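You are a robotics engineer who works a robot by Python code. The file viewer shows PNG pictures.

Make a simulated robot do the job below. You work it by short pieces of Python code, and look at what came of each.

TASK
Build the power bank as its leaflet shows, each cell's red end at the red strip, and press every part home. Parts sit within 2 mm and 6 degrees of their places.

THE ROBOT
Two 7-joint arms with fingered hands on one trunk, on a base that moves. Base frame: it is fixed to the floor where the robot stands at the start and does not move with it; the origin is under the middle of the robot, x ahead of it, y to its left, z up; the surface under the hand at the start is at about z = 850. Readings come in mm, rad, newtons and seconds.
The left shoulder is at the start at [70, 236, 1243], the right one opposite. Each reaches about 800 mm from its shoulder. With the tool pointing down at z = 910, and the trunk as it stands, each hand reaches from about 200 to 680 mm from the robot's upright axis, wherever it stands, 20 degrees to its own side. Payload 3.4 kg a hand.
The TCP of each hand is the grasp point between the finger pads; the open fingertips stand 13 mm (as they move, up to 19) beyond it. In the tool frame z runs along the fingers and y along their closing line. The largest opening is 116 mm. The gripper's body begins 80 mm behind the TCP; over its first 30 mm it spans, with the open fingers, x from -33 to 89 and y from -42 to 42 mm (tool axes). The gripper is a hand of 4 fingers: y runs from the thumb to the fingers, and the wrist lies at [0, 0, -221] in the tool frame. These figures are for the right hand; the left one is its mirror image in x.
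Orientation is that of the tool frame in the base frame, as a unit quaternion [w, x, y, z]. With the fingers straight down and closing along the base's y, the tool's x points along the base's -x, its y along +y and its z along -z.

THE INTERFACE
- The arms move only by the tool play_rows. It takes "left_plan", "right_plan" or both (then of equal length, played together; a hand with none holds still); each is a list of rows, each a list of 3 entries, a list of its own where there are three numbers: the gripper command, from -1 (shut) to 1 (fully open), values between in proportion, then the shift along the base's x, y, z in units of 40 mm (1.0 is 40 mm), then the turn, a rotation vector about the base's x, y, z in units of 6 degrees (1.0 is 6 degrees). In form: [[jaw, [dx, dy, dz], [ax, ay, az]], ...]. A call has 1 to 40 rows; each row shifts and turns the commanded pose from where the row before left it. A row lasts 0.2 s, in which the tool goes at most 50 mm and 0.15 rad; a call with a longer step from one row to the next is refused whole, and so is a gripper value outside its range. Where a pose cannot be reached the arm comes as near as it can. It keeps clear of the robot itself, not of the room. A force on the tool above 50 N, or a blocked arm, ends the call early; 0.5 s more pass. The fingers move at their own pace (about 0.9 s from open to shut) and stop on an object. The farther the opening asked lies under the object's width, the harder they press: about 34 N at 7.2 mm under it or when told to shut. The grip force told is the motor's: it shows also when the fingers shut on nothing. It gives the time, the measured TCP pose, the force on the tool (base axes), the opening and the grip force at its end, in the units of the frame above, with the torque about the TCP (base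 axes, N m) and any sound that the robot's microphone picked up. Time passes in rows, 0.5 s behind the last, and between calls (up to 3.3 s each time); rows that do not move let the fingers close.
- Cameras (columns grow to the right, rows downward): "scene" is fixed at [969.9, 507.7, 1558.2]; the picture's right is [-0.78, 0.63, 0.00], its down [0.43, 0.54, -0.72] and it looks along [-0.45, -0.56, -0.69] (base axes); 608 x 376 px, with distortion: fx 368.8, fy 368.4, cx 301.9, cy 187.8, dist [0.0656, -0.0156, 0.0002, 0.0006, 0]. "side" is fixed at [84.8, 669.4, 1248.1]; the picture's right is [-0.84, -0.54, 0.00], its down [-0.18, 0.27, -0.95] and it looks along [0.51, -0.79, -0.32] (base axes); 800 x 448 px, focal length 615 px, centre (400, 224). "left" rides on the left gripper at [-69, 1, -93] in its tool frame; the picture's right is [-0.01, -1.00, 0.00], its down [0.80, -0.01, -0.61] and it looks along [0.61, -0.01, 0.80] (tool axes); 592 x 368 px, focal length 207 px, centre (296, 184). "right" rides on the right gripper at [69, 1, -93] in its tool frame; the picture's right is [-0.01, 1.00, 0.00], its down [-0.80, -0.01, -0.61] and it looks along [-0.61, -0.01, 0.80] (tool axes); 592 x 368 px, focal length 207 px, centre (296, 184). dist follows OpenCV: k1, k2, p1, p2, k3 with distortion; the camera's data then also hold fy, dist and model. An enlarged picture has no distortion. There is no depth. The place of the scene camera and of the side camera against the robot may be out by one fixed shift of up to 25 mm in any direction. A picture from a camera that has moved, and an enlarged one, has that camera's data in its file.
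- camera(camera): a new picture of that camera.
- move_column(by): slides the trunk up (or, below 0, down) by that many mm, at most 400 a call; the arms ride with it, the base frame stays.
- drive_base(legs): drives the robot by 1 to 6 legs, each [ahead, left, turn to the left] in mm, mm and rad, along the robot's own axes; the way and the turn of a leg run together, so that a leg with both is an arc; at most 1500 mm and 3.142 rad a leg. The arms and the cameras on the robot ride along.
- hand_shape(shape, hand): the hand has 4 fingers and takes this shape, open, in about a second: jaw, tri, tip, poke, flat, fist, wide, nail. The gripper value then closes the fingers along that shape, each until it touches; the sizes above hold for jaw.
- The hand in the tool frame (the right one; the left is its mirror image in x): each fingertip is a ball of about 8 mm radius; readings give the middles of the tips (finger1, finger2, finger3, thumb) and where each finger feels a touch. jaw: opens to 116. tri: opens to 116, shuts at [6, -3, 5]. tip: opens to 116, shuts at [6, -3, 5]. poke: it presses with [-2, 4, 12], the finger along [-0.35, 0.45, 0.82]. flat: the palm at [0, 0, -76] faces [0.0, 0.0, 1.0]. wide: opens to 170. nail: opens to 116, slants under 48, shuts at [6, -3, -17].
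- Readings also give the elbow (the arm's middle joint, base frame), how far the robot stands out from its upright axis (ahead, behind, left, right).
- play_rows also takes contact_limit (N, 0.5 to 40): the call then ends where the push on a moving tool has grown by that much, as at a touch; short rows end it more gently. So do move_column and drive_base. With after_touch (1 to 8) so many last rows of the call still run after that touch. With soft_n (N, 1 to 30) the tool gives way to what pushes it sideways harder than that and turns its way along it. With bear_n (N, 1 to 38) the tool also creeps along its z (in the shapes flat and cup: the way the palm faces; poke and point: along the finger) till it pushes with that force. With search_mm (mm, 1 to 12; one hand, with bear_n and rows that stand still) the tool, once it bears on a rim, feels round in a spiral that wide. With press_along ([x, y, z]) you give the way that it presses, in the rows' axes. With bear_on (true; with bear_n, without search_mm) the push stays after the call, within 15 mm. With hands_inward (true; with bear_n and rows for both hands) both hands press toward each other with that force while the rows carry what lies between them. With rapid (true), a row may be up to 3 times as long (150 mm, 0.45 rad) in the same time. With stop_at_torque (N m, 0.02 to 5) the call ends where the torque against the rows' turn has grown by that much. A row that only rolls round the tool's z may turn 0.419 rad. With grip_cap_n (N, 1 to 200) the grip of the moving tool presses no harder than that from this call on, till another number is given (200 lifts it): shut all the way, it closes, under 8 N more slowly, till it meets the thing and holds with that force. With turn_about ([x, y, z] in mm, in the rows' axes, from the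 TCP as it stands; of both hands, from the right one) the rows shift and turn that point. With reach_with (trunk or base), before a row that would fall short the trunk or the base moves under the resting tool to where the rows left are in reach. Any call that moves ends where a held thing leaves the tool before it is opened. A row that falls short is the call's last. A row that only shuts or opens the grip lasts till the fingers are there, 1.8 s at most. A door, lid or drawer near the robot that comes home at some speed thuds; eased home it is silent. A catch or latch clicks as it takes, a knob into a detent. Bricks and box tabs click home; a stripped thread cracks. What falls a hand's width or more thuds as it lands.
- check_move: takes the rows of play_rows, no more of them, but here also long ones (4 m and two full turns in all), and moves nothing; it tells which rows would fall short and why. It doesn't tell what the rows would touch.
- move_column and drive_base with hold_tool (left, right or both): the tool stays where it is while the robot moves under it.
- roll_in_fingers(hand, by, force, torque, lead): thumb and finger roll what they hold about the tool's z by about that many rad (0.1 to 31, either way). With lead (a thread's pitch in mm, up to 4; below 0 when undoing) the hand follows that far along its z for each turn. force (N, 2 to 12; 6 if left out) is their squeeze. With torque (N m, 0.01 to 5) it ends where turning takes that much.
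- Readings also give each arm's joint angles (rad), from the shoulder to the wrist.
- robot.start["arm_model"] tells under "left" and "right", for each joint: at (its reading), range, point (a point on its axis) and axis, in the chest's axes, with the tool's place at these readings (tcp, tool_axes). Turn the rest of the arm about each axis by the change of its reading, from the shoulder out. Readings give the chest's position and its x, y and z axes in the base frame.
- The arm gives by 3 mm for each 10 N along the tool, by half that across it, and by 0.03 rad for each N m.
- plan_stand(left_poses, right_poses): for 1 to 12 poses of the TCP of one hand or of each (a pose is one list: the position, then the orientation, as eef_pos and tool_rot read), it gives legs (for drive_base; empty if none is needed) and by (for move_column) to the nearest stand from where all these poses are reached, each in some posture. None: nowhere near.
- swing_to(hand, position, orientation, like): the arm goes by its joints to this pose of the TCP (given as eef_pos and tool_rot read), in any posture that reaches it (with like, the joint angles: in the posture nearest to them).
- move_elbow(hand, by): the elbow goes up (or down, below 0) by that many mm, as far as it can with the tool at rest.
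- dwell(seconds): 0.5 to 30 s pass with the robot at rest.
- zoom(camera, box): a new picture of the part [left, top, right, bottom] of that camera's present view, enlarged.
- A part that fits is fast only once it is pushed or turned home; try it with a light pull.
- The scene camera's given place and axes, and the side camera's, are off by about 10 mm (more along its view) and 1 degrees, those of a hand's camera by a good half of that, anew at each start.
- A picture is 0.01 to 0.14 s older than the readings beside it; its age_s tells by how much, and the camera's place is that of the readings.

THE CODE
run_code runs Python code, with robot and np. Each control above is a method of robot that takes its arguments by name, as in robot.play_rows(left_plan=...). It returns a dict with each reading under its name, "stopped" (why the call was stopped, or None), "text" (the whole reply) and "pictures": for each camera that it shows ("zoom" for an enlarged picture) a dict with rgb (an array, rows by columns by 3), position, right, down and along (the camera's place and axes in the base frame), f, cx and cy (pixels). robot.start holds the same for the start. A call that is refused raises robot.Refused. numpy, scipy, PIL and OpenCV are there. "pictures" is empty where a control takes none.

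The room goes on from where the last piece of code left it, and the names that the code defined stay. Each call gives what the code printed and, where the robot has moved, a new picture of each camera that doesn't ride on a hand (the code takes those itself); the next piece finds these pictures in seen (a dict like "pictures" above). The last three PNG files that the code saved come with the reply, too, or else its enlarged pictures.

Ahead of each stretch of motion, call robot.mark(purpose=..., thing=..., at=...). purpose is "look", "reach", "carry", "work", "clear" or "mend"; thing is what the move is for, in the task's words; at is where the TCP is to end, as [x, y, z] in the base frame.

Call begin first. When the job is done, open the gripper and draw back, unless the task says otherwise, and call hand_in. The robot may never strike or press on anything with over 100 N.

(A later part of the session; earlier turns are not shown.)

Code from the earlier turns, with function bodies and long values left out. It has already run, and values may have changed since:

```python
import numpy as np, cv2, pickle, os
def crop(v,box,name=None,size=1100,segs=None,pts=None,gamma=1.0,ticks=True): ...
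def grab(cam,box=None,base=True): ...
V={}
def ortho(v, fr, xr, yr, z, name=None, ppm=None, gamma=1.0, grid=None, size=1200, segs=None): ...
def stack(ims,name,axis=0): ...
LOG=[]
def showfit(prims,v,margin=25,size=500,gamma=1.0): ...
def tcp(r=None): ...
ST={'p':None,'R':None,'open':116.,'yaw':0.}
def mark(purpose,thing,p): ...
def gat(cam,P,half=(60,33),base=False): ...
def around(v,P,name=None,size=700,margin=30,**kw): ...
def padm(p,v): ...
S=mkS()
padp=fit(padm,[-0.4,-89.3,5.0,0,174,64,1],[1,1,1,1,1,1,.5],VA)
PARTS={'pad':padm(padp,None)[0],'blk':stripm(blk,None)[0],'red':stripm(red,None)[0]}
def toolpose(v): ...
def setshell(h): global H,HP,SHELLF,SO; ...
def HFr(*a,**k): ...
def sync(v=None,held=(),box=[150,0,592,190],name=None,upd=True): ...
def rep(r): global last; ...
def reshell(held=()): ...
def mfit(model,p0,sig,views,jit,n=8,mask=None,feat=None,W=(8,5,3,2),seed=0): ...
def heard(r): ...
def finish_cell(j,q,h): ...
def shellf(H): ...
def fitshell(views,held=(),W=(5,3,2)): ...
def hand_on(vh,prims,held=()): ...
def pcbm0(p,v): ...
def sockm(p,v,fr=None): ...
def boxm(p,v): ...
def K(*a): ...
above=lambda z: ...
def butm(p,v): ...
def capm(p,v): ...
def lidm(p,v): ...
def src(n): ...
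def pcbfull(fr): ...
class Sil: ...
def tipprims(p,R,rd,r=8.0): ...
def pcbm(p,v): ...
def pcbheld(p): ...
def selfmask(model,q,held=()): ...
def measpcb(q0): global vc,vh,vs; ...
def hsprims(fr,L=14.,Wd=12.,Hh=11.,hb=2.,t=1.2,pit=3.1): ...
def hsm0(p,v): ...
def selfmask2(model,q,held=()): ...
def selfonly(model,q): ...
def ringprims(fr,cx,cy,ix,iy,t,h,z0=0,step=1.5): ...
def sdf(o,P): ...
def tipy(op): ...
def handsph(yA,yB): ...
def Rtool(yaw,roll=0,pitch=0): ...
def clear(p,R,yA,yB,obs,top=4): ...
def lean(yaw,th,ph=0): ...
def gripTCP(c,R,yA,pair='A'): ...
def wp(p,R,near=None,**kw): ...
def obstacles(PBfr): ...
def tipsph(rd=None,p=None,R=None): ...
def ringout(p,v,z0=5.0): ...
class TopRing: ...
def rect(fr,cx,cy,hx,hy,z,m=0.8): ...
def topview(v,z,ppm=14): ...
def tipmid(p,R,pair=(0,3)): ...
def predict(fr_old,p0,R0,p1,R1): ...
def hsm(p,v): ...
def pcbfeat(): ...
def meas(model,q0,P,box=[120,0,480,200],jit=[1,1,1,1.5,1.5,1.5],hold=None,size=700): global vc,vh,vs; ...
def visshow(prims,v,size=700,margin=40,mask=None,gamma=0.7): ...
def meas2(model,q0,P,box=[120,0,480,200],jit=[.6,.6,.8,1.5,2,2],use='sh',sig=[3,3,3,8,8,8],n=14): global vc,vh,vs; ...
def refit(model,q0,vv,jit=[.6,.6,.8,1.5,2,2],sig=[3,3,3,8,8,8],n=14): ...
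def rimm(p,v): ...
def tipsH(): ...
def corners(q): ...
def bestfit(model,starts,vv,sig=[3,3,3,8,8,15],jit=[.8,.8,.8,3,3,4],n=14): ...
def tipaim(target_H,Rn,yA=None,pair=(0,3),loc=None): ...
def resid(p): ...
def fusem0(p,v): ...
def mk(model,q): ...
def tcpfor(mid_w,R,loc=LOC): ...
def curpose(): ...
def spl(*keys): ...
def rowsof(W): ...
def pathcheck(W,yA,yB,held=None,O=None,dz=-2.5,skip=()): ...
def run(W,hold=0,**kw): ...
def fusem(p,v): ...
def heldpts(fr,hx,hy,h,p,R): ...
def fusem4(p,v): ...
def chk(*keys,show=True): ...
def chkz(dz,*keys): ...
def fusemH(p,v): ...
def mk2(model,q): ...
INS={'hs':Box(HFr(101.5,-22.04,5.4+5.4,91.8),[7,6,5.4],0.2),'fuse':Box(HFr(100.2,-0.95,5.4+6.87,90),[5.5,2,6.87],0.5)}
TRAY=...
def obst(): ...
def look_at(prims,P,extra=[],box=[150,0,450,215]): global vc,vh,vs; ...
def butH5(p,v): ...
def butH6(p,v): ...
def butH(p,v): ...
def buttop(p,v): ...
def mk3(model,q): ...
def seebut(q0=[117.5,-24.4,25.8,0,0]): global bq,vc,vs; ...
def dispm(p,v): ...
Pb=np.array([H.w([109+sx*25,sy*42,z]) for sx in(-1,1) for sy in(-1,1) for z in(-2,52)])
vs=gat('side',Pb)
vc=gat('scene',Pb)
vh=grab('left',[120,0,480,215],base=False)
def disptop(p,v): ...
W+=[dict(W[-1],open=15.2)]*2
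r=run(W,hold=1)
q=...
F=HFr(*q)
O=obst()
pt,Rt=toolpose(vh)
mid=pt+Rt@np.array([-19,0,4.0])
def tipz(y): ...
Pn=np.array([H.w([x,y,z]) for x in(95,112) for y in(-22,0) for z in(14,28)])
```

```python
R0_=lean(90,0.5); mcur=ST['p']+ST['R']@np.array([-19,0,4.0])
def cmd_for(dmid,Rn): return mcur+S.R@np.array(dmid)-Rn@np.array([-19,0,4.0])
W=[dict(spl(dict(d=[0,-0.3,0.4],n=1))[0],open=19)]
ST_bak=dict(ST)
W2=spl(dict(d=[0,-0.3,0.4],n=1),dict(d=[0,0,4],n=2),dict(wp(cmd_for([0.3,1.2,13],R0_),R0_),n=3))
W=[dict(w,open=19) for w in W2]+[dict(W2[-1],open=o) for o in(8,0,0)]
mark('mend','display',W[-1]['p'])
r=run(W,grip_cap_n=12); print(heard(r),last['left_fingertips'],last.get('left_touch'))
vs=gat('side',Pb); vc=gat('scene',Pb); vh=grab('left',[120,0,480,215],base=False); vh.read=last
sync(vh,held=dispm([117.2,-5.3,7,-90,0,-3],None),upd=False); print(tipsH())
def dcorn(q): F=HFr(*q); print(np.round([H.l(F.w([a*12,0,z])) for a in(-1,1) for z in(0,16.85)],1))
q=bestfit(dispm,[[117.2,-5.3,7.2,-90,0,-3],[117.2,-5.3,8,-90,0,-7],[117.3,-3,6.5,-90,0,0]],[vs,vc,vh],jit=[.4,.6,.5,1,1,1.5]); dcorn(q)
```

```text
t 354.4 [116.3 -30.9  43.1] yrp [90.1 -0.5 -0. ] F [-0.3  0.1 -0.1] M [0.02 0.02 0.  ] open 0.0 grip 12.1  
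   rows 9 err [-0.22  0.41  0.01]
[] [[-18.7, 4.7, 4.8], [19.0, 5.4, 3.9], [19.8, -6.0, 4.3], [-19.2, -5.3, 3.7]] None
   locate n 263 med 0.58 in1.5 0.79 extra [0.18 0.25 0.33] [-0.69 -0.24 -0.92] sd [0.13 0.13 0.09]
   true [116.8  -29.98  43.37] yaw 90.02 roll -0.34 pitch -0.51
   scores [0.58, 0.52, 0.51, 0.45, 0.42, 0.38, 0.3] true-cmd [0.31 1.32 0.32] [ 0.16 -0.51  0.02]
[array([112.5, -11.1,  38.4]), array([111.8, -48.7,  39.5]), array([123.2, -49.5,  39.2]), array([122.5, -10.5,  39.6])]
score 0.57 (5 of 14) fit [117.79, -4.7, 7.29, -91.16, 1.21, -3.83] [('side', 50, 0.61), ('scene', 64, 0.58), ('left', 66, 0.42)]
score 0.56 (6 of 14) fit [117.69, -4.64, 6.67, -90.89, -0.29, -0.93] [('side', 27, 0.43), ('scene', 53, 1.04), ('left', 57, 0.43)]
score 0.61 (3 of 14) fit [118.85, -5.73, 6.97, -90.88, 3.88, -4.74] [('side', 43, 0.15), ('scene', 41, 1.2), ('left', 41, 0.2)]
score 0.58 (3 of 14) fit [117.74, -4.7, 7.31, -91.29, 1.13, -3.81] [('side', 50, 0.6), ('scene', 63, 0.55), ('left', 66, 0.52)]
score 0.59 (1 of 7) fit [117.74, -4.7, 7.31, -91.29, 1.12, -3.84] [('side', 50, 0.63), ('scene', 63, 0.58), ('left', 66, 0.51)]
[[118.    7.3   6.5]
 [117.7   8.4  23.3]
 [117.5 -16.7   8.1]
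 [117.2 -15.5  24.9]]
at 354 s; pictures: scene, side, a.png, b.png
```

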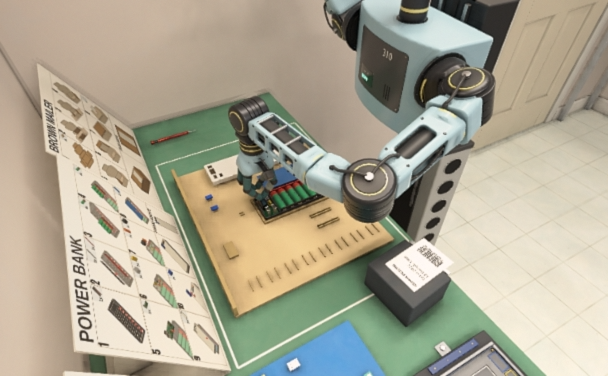

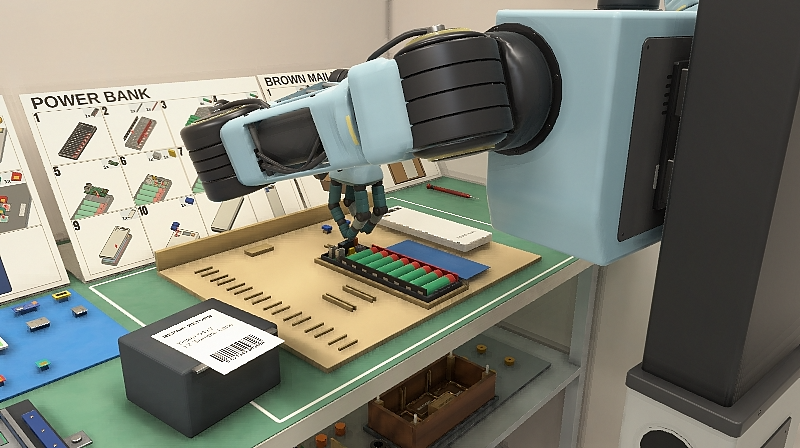

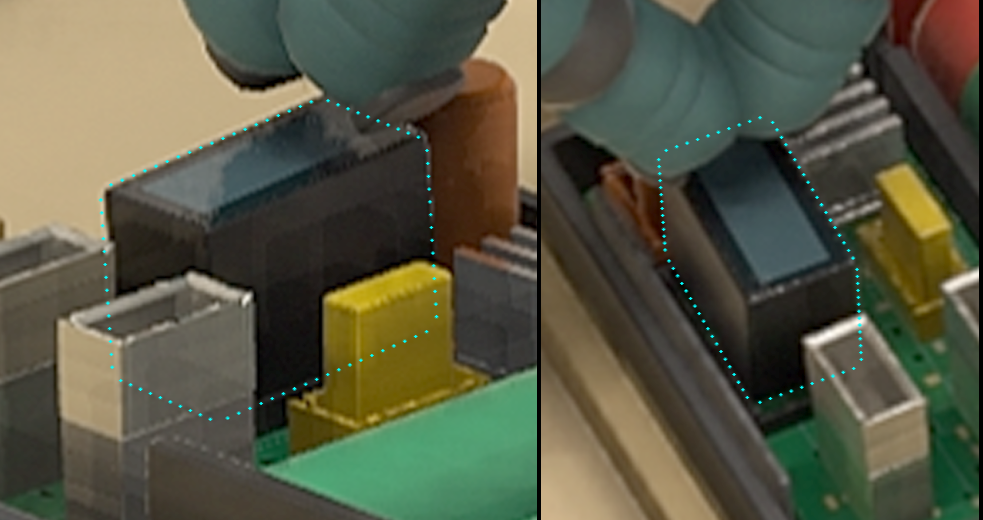

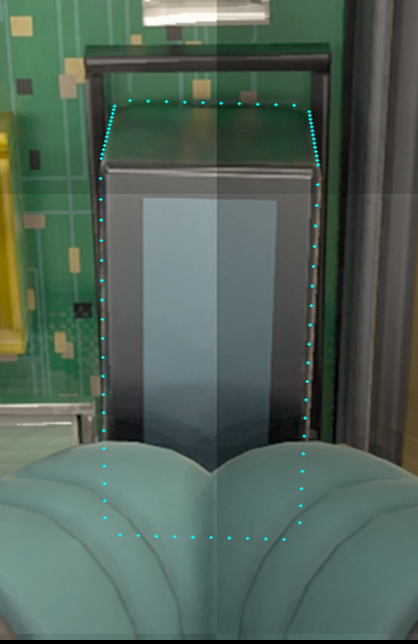

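```python
W=spl(dict(d=[0,0,-4.2],n=2),dict(d=[0,0,-1.9],n=2)); mark('mend','display',W[-1]['p']+[0,2.3,-1])
r=run(W,hold=1,contact_limit=4); print(heard(r),last['left_fingertips'],last.get('left_touch'))
W=spl(dict(d=[-0.2,2.4,-1.2],n=4)); r=run(W,hold=1,contact_limit=6); print(heard(r),last['left_fingertips'],last.get('left_touch'))
def seedisp(starts):
    global vs,vc,vh,q
    vs=gat('side',Pb); vc=gat('scene',Pb); vh=grab('left',[120,0,480,215],base=False); vh.read=last
    sync(vh,held=dispm(starts[0],None),upd=False); print(tipsH())
    q=bestfit(dispm,starts,[vs,vc,vh],jit=[.4,.6,.5,1,1,1.5],sig=[2,2,2,2,2,4]); dcorn(q)
seedisp([[117.4,-3,6.3,-90,0,0],[117.6,-4.2,7.1,-91,0,-3]])
```

```text
t 355.7 [117.3 -30.6  41.4] yrp [90.1 -0.5 -0. ] F [ 0.3 -0.4  1.8] M [ 0.01 -0.01  0.01] open 0.0 grip 11.9 STOP stopped in row 4 (left hand): the force on the tool changed by as much as was asked; the c 
[] [[-18.7, 4.7, 4.8], [19.0, 5.4, 3.9], [19.8, -6.0, 4.3], [-19.2, -5.3, 3.7]] None
t 357.0 [115.8 -27.1  39.5] yrp [90.  -0.5 -0. ] F [0.1 0.4 0. ] M [-0.03 -0.    0.  ] open 0.0 grip 12.1  
   rows 5 err [-1.29  1.1  -0.7 ]
[] [[-18.7, 4.7, 4.8], [19.0, 5.4, 3.9], [19.8, -6.0, 4.3], [-19.2, -5.3, 3.7]] None
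   locate n 259 med 0.63 in1.5 0.80 extra [0.25 0.43 0.29] [-1.5   0.9  -1.49] sd [0.12 0.13 0.09]
   true [117.28 -26.71  40.37] yaw 90.01 roll -0.29 pitch -0.50
   scores [0.53, 0.48, 0.46, 0.43, 0.42, 0.33, 0.33] true-cmd [0.14 1.5  0.21] [ 0.19 -0.46 -0.1 ]
[array([113. ,  -7.8,  35.4]), array([112.3, -45.5,  36.5]), array([123.7, -46.3,  36.2]), array([123. ,  -7.3,  36.6])]
score 0.61 (2 of 14) fit [118.16, -1.98, 6.41, -89.02, 1.23, 2.5] [('side', 42, 0.83), ('scene', 58, 0.97), ('left', 60, 0.39)]
score 0.60 (1 of 14) fit [118.31, -1.95, 6.24, -88.15, 1.37, 3.56] [('side', 26, 0.42), ('scene', 46, 1.12), ('left', 58, 0.41)]
score 0.63 (2 of 14) fit [119.07, -2.1, 6.25, -89.24, 4.98, 1.1] [('side', 40, 0.54), ('scene', 37, 0.7), ('left', 51, 0.26)]
score 0.63 (7 of 7) fit [119.07, -2.08, 6.23, -89.18, 4.96, 1.21] [('side', 40, 0.58), ('scene', 37, 0.69), ('left', 50, 0.29)]
[[118.9   9.9   6.5]
 [117.5   9.5  23.3]
 [119.2 -14.1   6. ]
 [117.8 -14.4  22.8]]
at 357 s; pictures: scene, side, a.png, b.png
```

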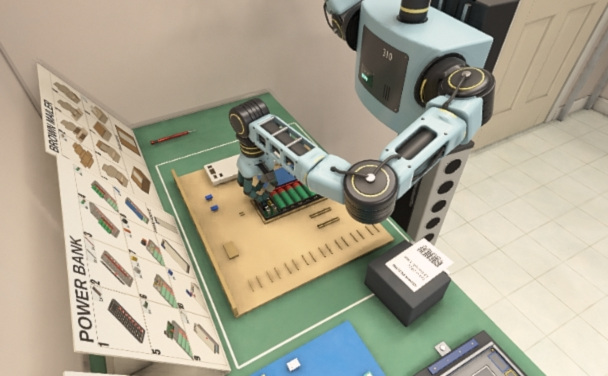

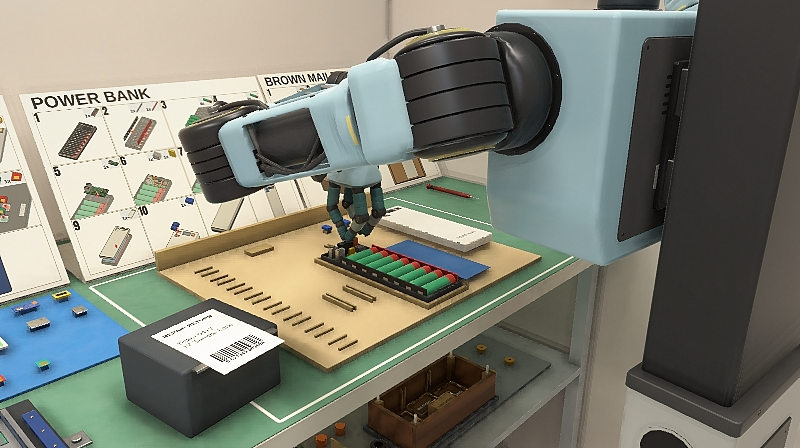

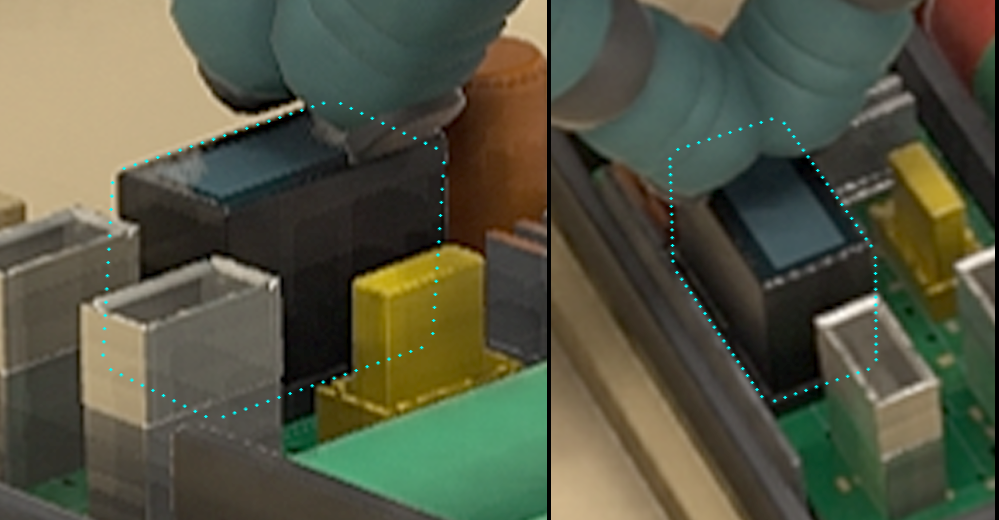

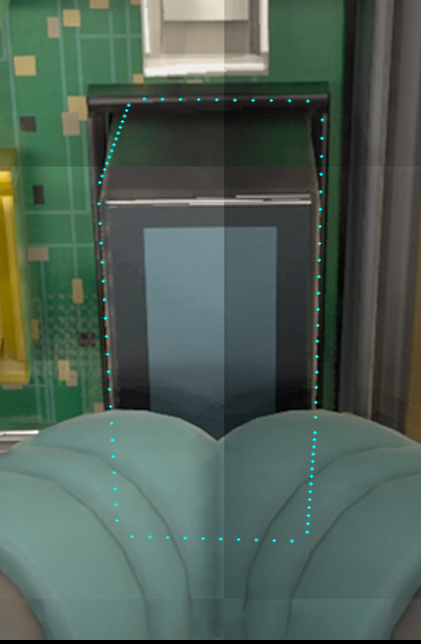

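```python
W=spl(dict(d=[-0.4,4.3,0.6],n=2),dict(d=[0,0,-10],n=6)); mark('work','display',W[-1]['p']+[0,0,4])
r=run(W,contact_limit=16); print(heard(r),last['left_fingertips'],last.get('left_touch'))
seedisp([[117.4,-3,5.4,-90,0,0]])
```

```text
t 358.9 [116.1 -23.7  36.8] yrp [90.1 -0.2 -0.4] F [ 0.9  0.  15.2] M [ 0.29 -0.06  0.03] open 0.0 grip 12.4  ['heard: snap']
   rows 8 err [-0.64  0.19  6.  ]
['heard: snap'] [[-18.7, 4.7, 4.8], [19.0, 5.4, 3.9], [19.8, -6.0, 4.3], [-19.3, -3.9, 4.4]] None
   locate n 221 med 0.94 in1.5 0.71 extra [0.75 0.16 0.17] [-0.34  1.01  0.76] sd [0.12 0.15 0.1 ]
   true [116.51 -22.88  36.6 ] yaw 89.95 roll 0.50 pitch -0.56
   scores [0.46, 0.43, 0.4, 0.37, 0.36, 0.34, 0.34] true-cmd [-0.23  1.03  5.84] [ 0.98 -0.52 -0.16]
[array([112.2,  -3.9,  31.9]), array([111.5, -41.6,  32.5]), array([122.9, -42.4,  32.2]), array([120.8,  -3.3,  32.4])]
score 0.62 (1 of 14) fit [117.82, -3.43, 4.05, -88.63, -0.12, -1.97] [('side', 13, 0.2), ('scene', 17, 1.13), ('left', 47, 0.4)]
score 0.60 (7 of 14) fit [118.08, -2.87, 5.19, -88.2, 0.77, 1.04] [('side', 23, 0.29), ('scene', 32, 0.98), ('left', 46, 0.45)]
score 0.60 (7 of 7) fit [118.09, -2.88, 5.2, -88.2, 0.79, 0.97] [('side', 23, 0.31), ('scene', 32, 0.99), ('left', 46, 0.46)]
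[[117.7   9.1   5.4]
 [117.5   8.8  22.2]
 [118.5 -14.9   5. ]
 [118.2 -15.2  21.8]]
at 359 s; pictures: scene, side, a.png, b.png
```

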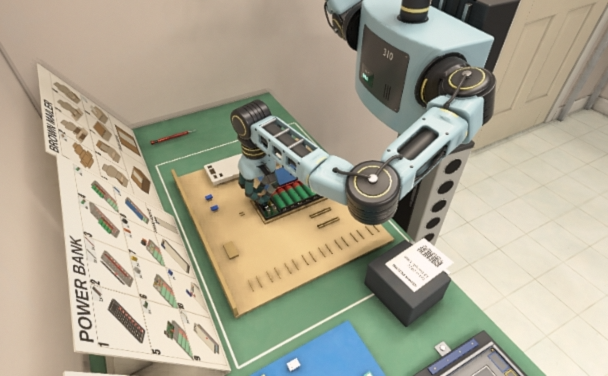

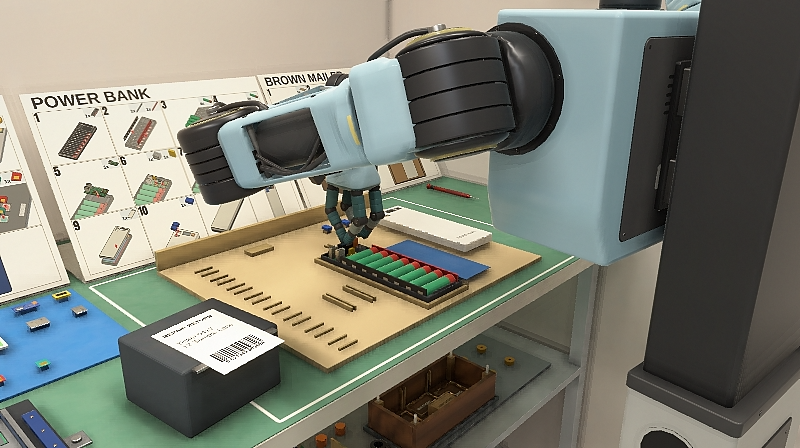

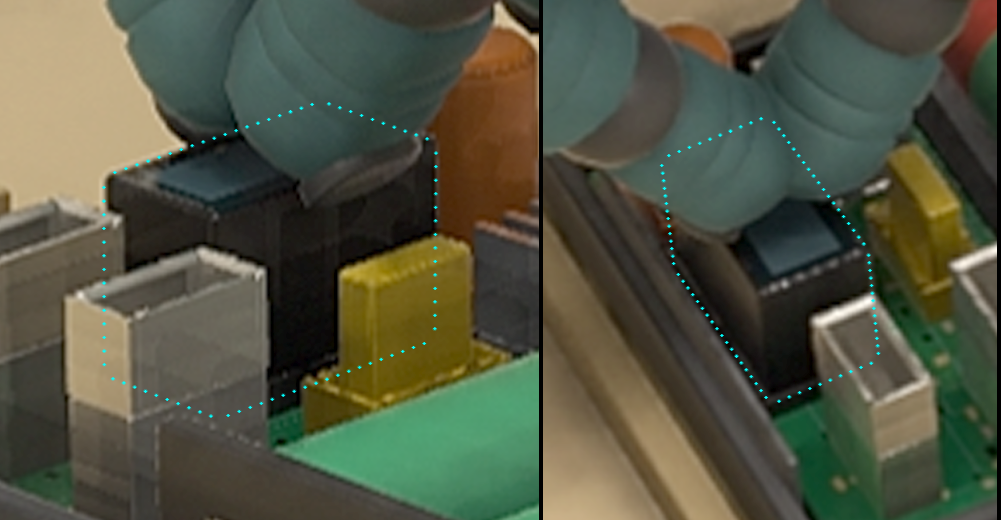

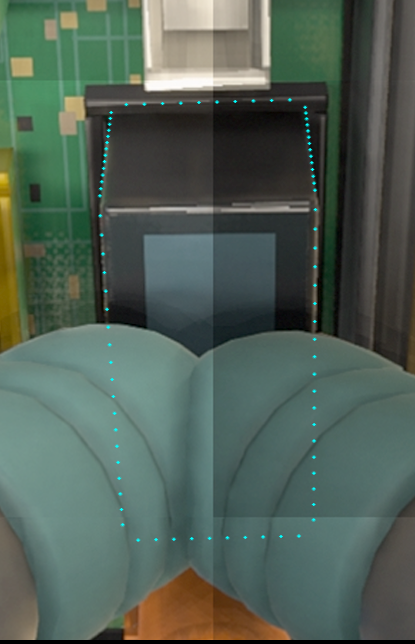

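```python
import inspect
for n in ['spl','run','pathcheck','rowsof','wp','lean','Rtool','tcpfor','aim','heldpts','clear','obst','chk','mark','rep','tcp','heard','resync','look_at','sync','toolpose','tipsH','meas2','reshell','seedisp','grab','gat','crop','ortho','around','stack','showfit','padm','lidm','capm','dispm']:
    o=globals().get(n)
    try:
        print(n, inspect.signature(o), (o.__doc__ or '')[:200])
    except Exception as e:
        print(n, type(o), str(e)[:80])
print(ST)
print(PARTS.keys() if hasattr(PARTS,'keys') else PARTS)
print(INS)
print(TRAY)
print(tcp())
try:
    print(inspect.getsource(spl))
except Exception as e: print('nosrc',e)
```

```text
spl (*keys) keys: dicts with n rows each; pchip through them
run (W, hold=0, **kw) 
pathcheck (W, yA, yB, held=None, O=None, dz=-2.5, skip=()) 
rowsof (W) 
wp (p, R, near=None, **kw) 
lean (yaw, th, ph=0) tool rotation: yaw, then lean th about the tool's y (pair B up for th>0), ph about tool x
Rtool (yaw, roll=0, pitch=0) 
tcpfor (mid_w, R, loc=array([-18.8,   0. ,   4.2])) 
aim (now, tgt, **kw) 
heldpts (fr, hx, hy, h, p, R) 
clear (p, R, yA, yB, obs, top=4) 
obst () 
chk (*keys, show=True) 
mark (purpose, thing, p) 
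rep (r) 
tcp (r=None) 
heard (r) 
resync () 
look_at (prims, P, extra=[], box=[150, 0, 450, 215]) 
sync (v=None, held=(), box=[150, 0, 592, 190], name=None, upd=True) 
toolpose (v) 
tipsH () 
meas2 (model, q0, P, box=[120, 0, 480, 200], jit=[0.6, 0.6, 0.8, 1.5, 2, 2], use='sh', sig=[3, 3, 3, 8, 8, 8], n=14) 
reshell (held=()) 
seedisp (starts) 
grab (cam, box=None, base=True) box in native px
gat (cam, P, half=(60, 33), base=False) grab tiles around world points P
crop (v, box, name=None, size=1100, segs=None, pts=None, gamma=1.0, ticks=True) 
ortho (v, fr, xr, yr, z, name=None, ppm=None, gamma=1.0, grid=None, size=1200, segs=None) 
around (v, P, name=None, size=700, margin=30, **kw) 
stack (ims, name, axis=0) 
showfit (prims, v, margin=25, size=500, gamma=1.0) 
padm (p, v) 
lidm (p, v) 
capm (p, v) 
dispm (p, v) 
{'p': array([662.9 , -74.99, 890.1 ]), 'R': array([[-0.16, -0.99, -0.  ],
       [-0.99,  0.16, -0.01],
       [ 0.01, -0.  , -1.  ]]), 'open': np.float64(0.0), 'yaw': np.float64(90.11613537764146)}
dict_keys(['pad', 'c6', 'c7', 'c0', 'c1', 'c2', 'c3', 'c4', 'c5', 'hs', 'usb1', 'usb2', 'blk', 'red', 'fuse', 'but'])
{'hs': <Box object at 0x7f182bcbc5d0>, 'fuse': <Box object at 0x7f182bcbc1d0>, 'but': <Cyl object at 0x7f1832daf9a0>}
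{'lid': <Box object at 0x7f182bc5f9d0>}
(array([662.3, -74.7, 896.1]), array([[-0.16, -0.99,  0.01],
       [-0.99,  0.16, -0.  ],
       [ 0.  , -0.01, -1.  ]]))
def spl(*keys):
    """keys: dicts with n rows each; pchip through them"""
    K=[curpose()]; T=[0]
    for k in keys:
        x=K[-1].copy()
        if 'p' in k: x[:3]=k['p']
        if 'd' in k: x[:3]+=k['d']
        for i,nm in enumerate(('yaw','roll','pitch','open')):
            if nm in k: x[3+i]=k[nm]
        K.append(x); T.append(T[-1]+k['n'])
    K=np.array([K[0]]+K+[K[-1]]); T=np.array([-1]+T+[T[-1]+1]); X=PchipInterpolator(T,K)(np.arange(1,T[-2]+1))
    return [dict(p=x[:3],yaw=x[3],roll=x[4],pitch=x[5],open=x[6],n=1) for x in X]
at 359 s; pictures: none, as the robot has not moved
```

```python
PP=np.array([S.w([x,y,z]) for x in(-110,290) for y in(-240,50) for z in (0,30)])
vs=gat('side',PP); vc=gat('scene',PP)
around(vs,PP,'a.png',size=1400,margin=10); around(vc,PP,'b.png',size=1400,margin=10)
ortho(vc,S,(-130,290),(-240,60),5,'c.png',size=1400)
```

```text
at 359 s; pictures: a.png, b.png, c.png
```

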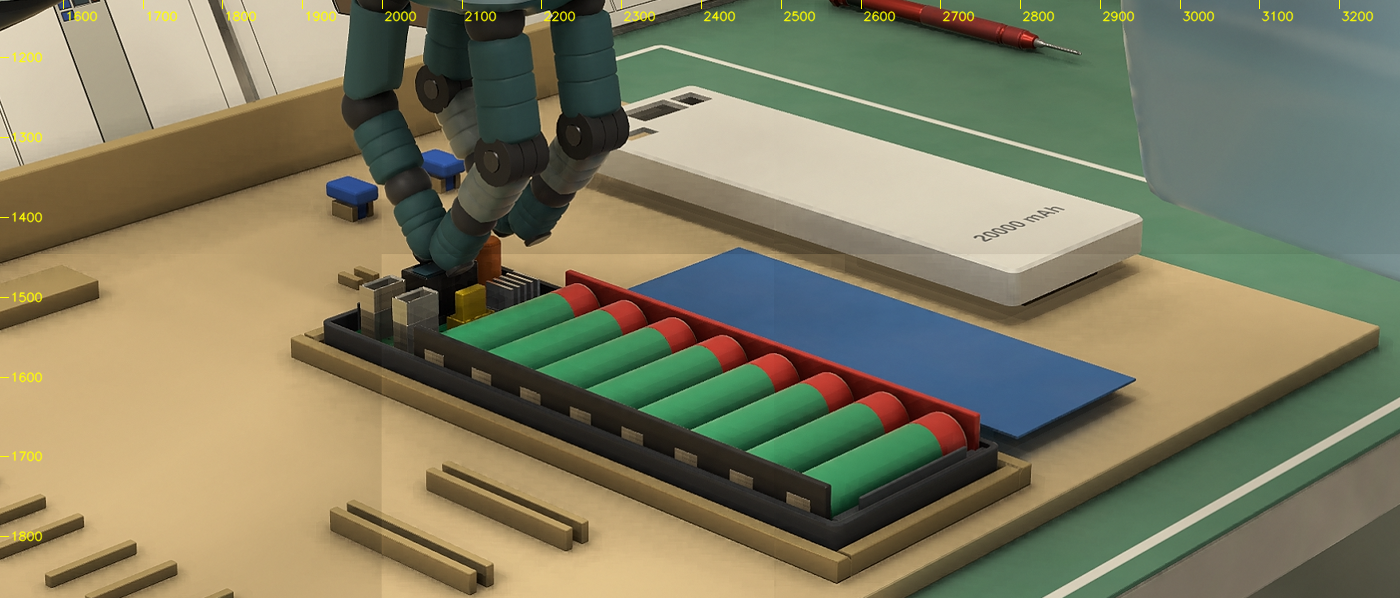

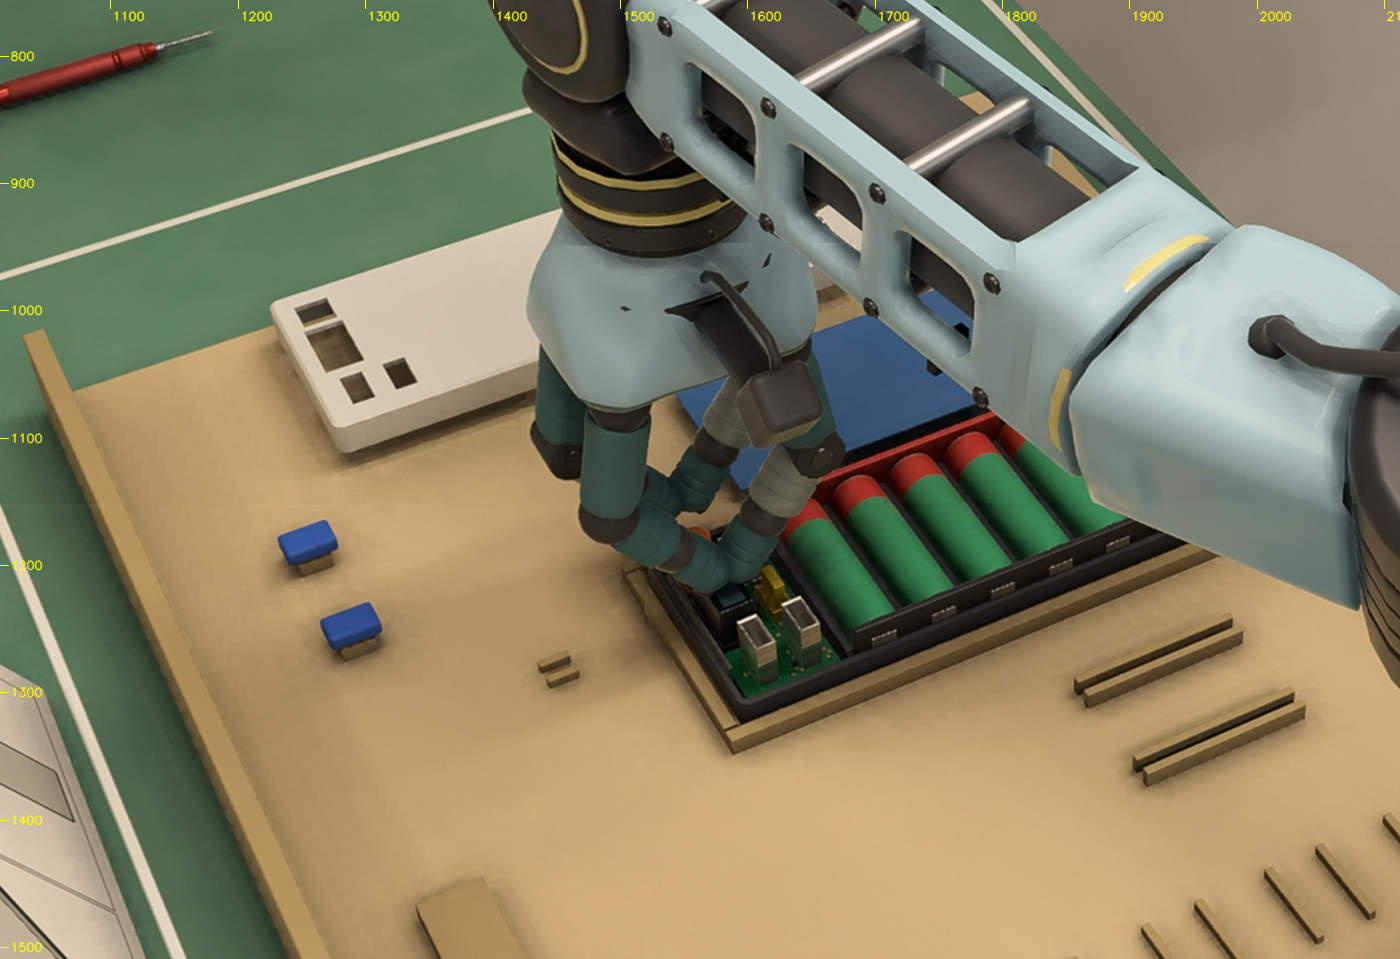

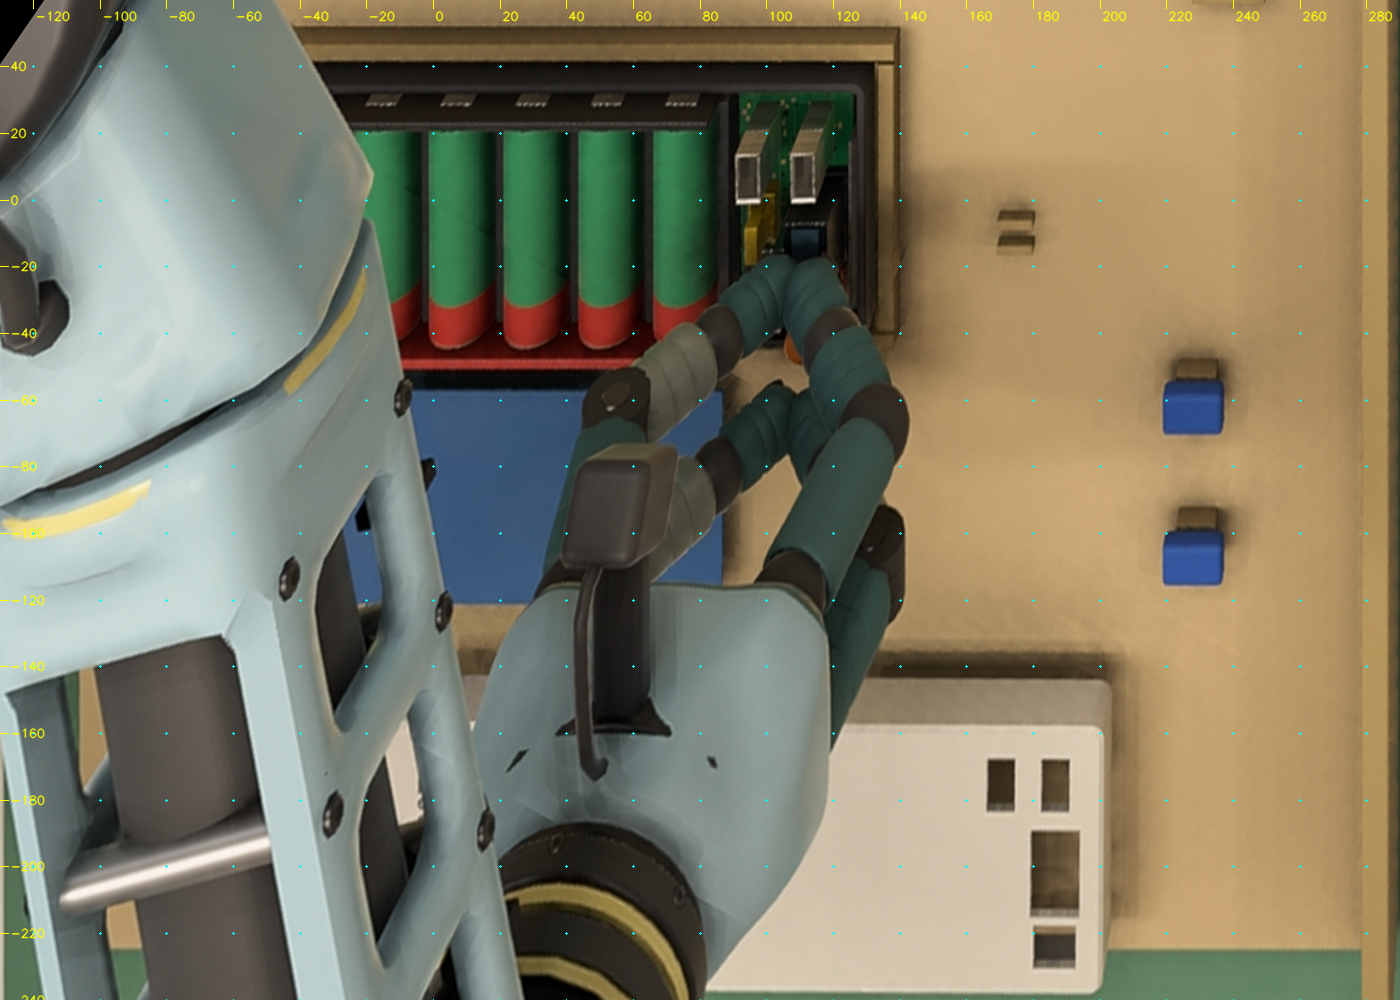

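```python
Pq=np.array([S.w([x,y,z]) for x in(-108,-60) for y in(-130,-30) for z in (-3,10)])
around(vs,Pq,'a.png',size=1400,margin=10,gamma=0.6)
ortho(vs,S,(-115,-45),(-135,-25),4,'b.png',size=1000,gamma=0.6)
Pq=np.array([S.w([x,y,z]) for x in(50,100) for y in(-70,-30) for z in (-3,10)])
around(vc,Pq,'c.png',size=1200,margin=10,gamma=0.6)
for l in LOG[::12]:
    print(round(l['time']),l['left_opening'],np.round(l['left_fingertips'],1).tolist())
```

```text
6 115.6 [[-19.1, 66.5, 4.9], [19.2, 65.7, 5.5], [18.0, -65.7, 5.5], [-19.3, -65.8, 5.2]]
25 2.6 [[-19.2, 6.3, 3.3], [19.5, 6.0, 4.2], [19.6, -6.0, 2.8], [-19.9, -7.4, 2.9]]
54 24.0 [[-18.8, 20.1, 5.3], [18.8, 20.9, 4.3], [19.1, -19.8, 5.1], [-17.6, -19.7, 5.4]]
76 0.4 [[-19.6, 6.7, 4.2], [19.8, 6.7, 3.7], [20.0, -5.4, 3.5], [-18.1, -6.4, 3.6]]
100 25.4 [[-19.0, 20.1, 4.4], [19.2, 19.9, 4.5], [19.4, -19.6, 5.7], [-18.3, -20.0, 3.8]]
129 16.2 [[-19.8, 13.0, 3.3], [18.9, 13.4, 3.9], [18.7, -14.5, 3.6], [-18.1, -13.8, 2.3]]
149 16.9 [[-18.9, 12.5, 4.6], [18.3, 12.9, 3.9], [18.7, -14.1, 3.9], [-18.5, -15.4, 3.0]]
174 25.3 [[-19.0, 20.1, 6.0], [18.8, 21.4, 4.8], [18.9, -20.4, 5.6], [-18.0, -19.8, 5.1]]
200 0.0 [[-19.6, 4.9, 4.1], [19.1, 4.4, 3.8], [19.3, -5.2, 4.6], [-18.0, -5.1, 4.0]]
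224 0.1 [[-18.6, 4.4, 4.0], [18.4, 5.1, 3.9], [19.2, -5.0, 3.5], [-18.8, -6.0, 4.6]]
251 22.6 [[-19.3, 19.0, 5.2], [19.8, 18.9, 4.5], [19.0, -20.1, 3.7], [-18.3, -19.7, 4.7]]
279 17.7 [[-19.0, 16.5, 4.2], [18.7, 17.7, 5.1], [18.6, -17.2, 4.5], [-18.8, -16.9, 4.4]]
304 4.9 [[-18.9, 11.2, 4.9], [18.8, 9.6, 4.2], [19.1, -10.2, 4.7], [-17.8, -10.0, 5.7]]
330 9.1 [[-19.3, 9.3, 4.0], [19.3, 6.3, 1.7], [18.7, -6.8, 1.6], [-18.7, -11.1, 3.9]]
354 0.0 [[-18.7, 4.7, 4.8], [19.0, 5.4, 3.9], [19.8, -6.0, 4.3], [-19.2, -5.3, 3.7]]
at 359 s; pictures: a.png, b.png, c.png
```

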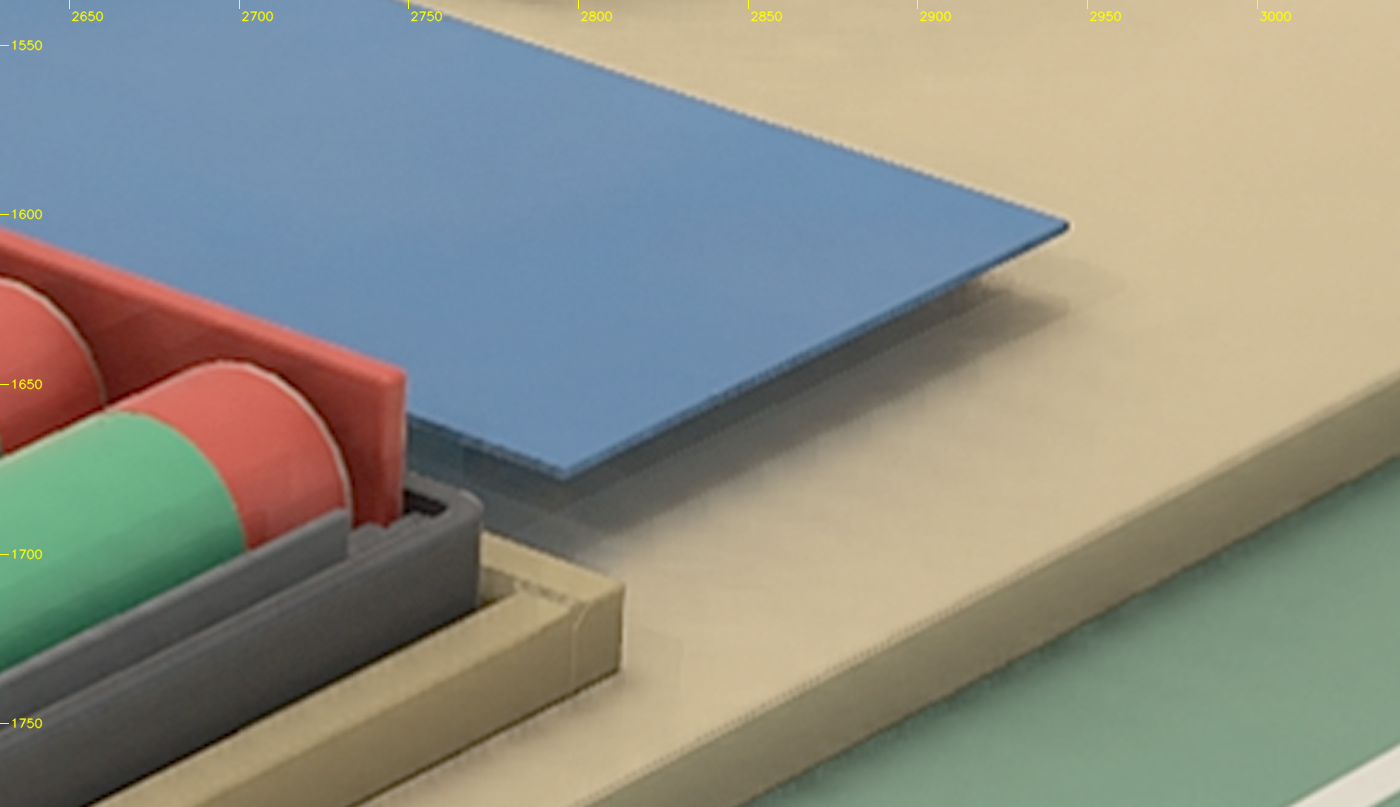

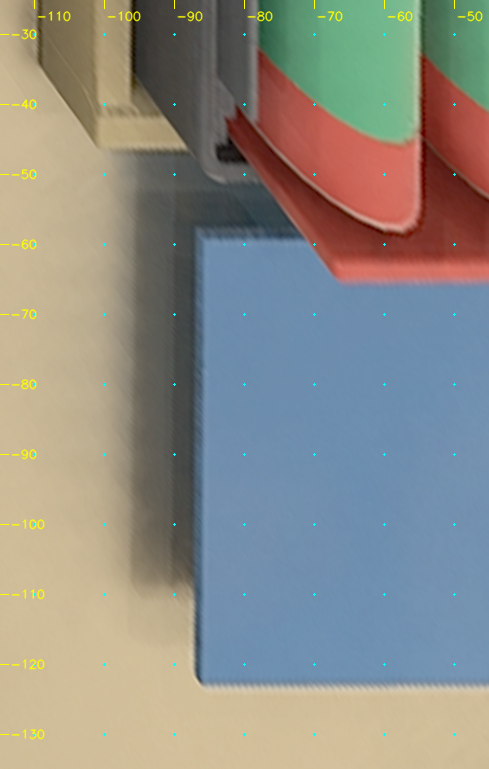

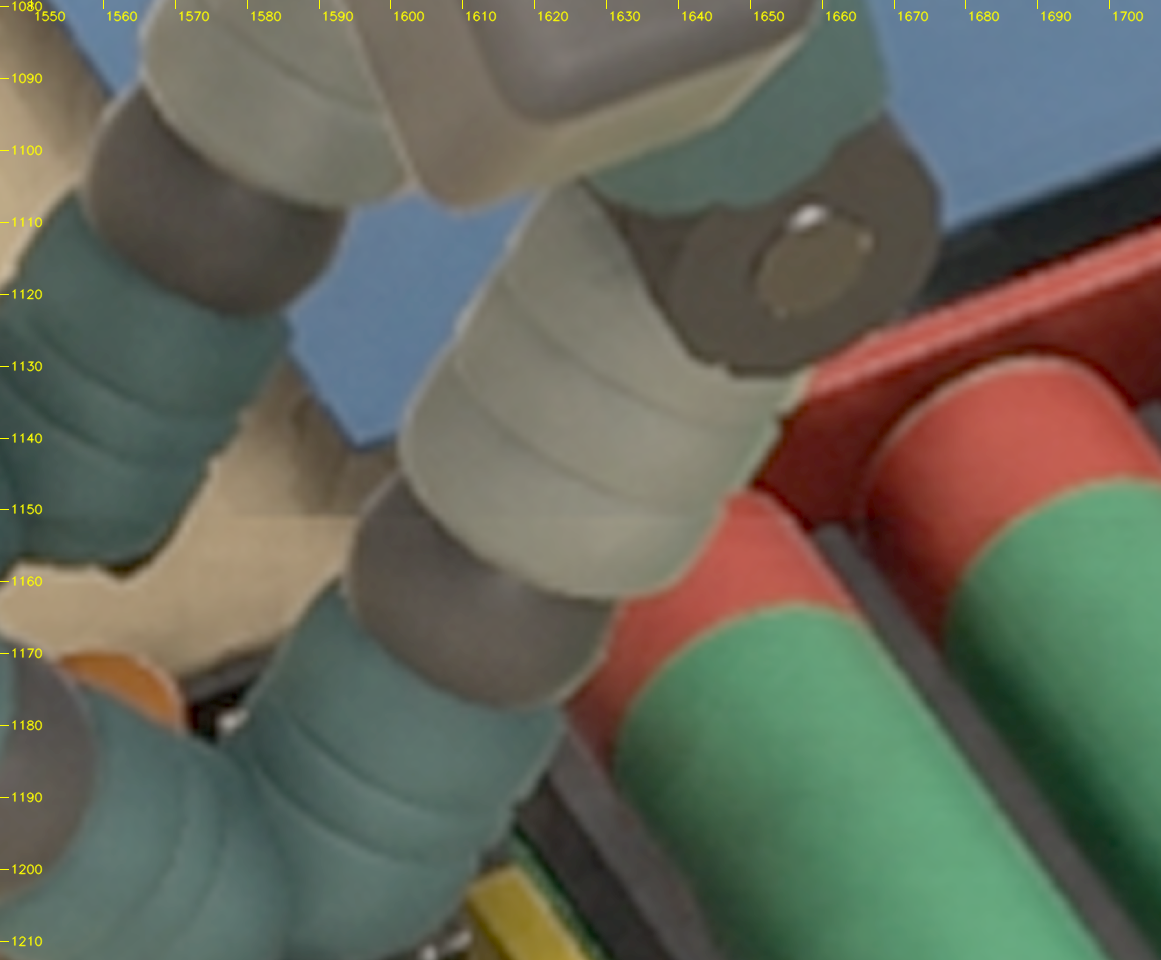

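```python
from PIL import Image
def zz(cam,P,name,lo=0,hi=120,half=None):
    v0=V[cam+'0']; uv=v0.proj(np.atleast_2d(P))/6
    if cam=='scene':
        xn=(uv-[301.9,187.8])/368.8; r2=(xn**2).sum(1,keepdims=True); uv=xn*(1+0.0656*r2-0.0156*r2**2)*368.8+[301.9,187.8]
    c=uv.mean(0); v=grab(cam,[c[0]-2,c[1]-2,c[0]+2,c[1]+2],base=False); v.read=last
    return v
v1=zz('side',S.w([-85,-85,0]),None)
im=ortho(v1,S,(-100,-65),(-130,-44),-2.45,'a.png',size=1300,gamma=0.5,grid=5)
a=np.array(Image.open('a.png').convert('RGB')).astype(float)
Image.fromarray(np.clip((a-70)*2.6,0,255).astype('uint8')).save('a.png')
v2=zz('scene',S.w([40,-60,0]),None)
im=ortho(v2,S,(-10,100),(-75,-45),-2.45,'b.png',size=1300,gamma=0.4,grid=5)
```

```text
at 359 s; pictures: a.png, b.png
```

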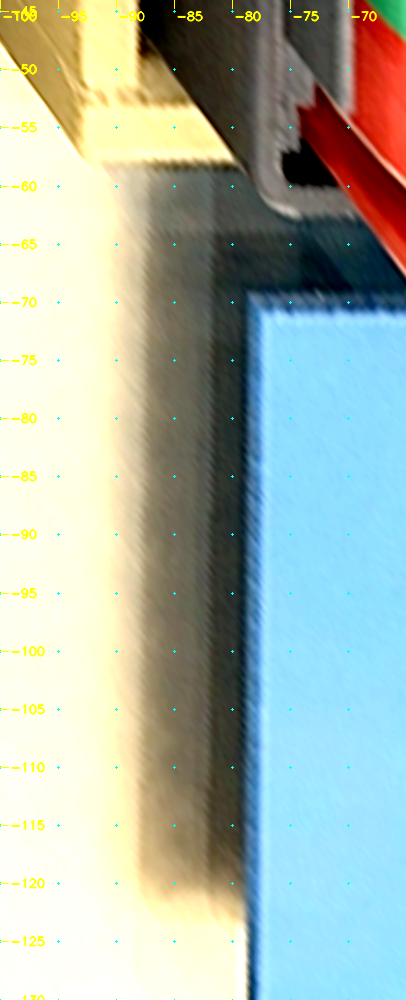

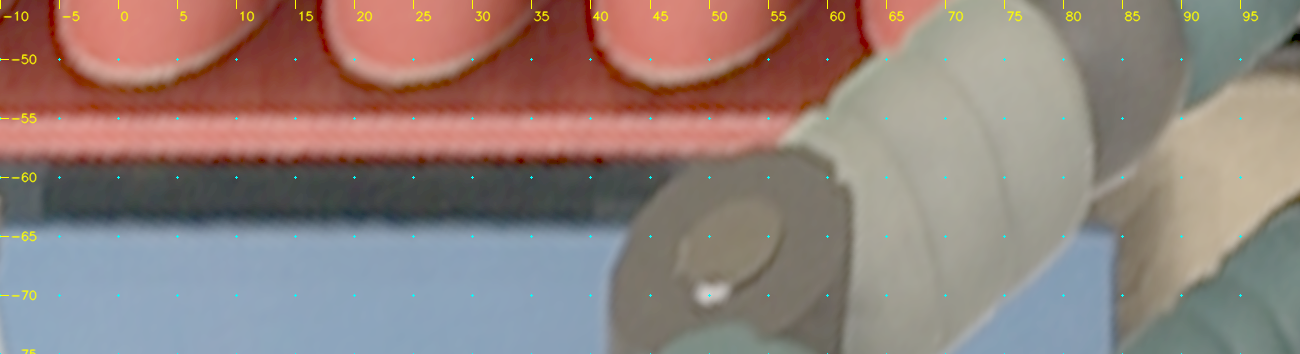

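```python
INS['disp']=dispm([117.6,-3,5.35,0,0,0],None)[0]
PARTS.pop('pad',None)
TRAY['pad']=padm([*padp[:6],1.0],None)[0]
c=curpose(); print(c)
W=spl(dict(d=[0,0,7.5],n=1),dict(d=[-3,-2,14],yaw=86,n=2),dict(p=[60,-58,58],yaw=45,roll=0,pitch=0,n=6),dict(p=[-14,-83,36],yaw=4,n=6),dict(p=[-20,-85,23.5],yaw=0,n=3))
pathcheck(W,5.5,5.5,dz=0)
print(robot.check_move(left_plan=rowsof(W)[0])['text'][:400])
```

```text
[116.73 -23.91  30.76  90.12  -0.48  -0.04   0.  ]
rows 18 max step 16.7 max turn 8.3
[(2.5, 'disp'), (10.8, 'disp'), (14.9, 'but'), (15.4, 'but'), (16.5, 'but'), (18.6, 'but'), (22.3, 'but'), (24.6, 'red'), (24.8, 'red'), (24.9, 'red'), (24.7, 'red'), (25.3, 'red'), (26.7, 'pad'), (21.9, 'pad'), (17.5, 'pad'), (12.5, 'pad'), (7.4, 'pad'), (5.0, 'pad')]
every row is in reach
left fingertips at the last pose, as now bent (base frame): [[537.0, -111.0, 878.0], [500.0, -104.0, 879.0], [498.0, -115.0, 879.0], [536.0, -121.0, 879.0]]
at 359 s; pictures: scene, side
```

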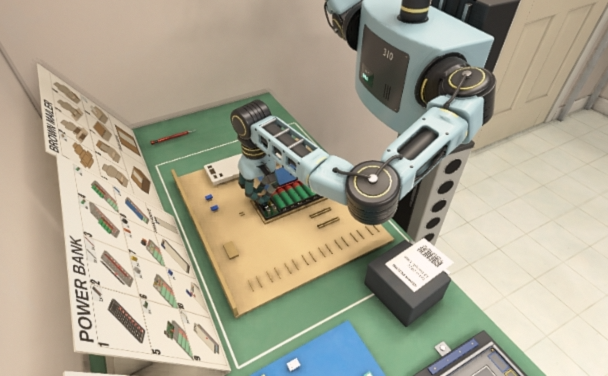

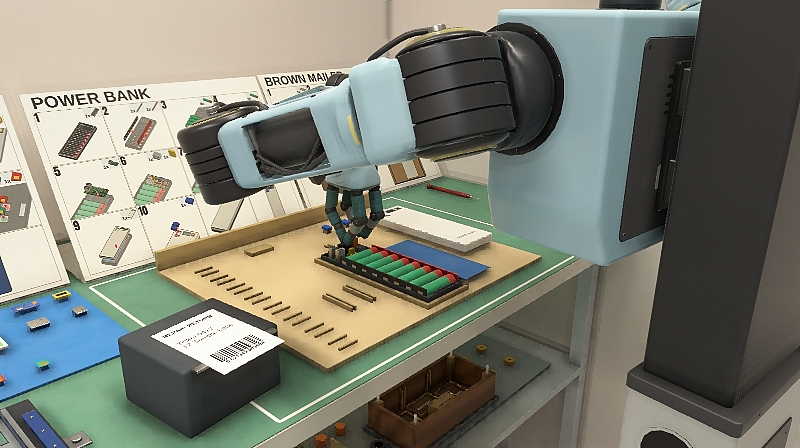

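```python
mark('reach','blue pad',[-20,-85,23.5])
r=run(W); print(heard(r))
vv=reshell()
vs=gat('side',Pb); vc=gat('scene',Pb); vh=grab('left',[120,0,480,215],base=False); vh.read=last
q=mfit(dispm,[117.6,-3,5.35,0,0,0],[2,2,2,2,2,4],[vs,vc],[.4,.5,.5,1,1,1.5],n=12,mask=selfmask2(dispm,[117.6,-3,5.35,0,0,0]),W=(6,4,3,2)); dcorn(q)
pr=dispm(q,None)
stack([showfit(pr,vs,size=700,margin=70,gamma=0.7),showfit(pr,vc,size=700,margin=60,gamma=0.7)],'a.png',axis=1)
crop(vh,[120*6,0,480*6,215*6],'b.png',size=1200)
```

```text
t 362.9 [-20.5 -84.7  24.8] yrp [ 0.3  0.2 -0.1] F [-1.1 -0.4  0.4] M [-0.03  0.02 -0.05] open 0.0 grip 12.1  
   rows 18 err [-0.5   0.25  1.26]
[]
score 0.70 (4 of 4) fit [-0.22, -0.3, -0.01] [('side', 141, 0.27), ('scene', 150, 0.26)]
score 0.49 (1 of 12) fit [116.29, -4.77, 7.35, -9.75, 1.15, 9.55] [('side', 32, 0.7), ('scene', 67, 0.65)]
[[104.6  -2.8   9.3]
 [107.3  -3.6  26. ]
 [128.   -6.8   5.4]
 [130.7  -7.6  22. ]]
at 363 s; pictures: scene, side, a.png, b.png
```

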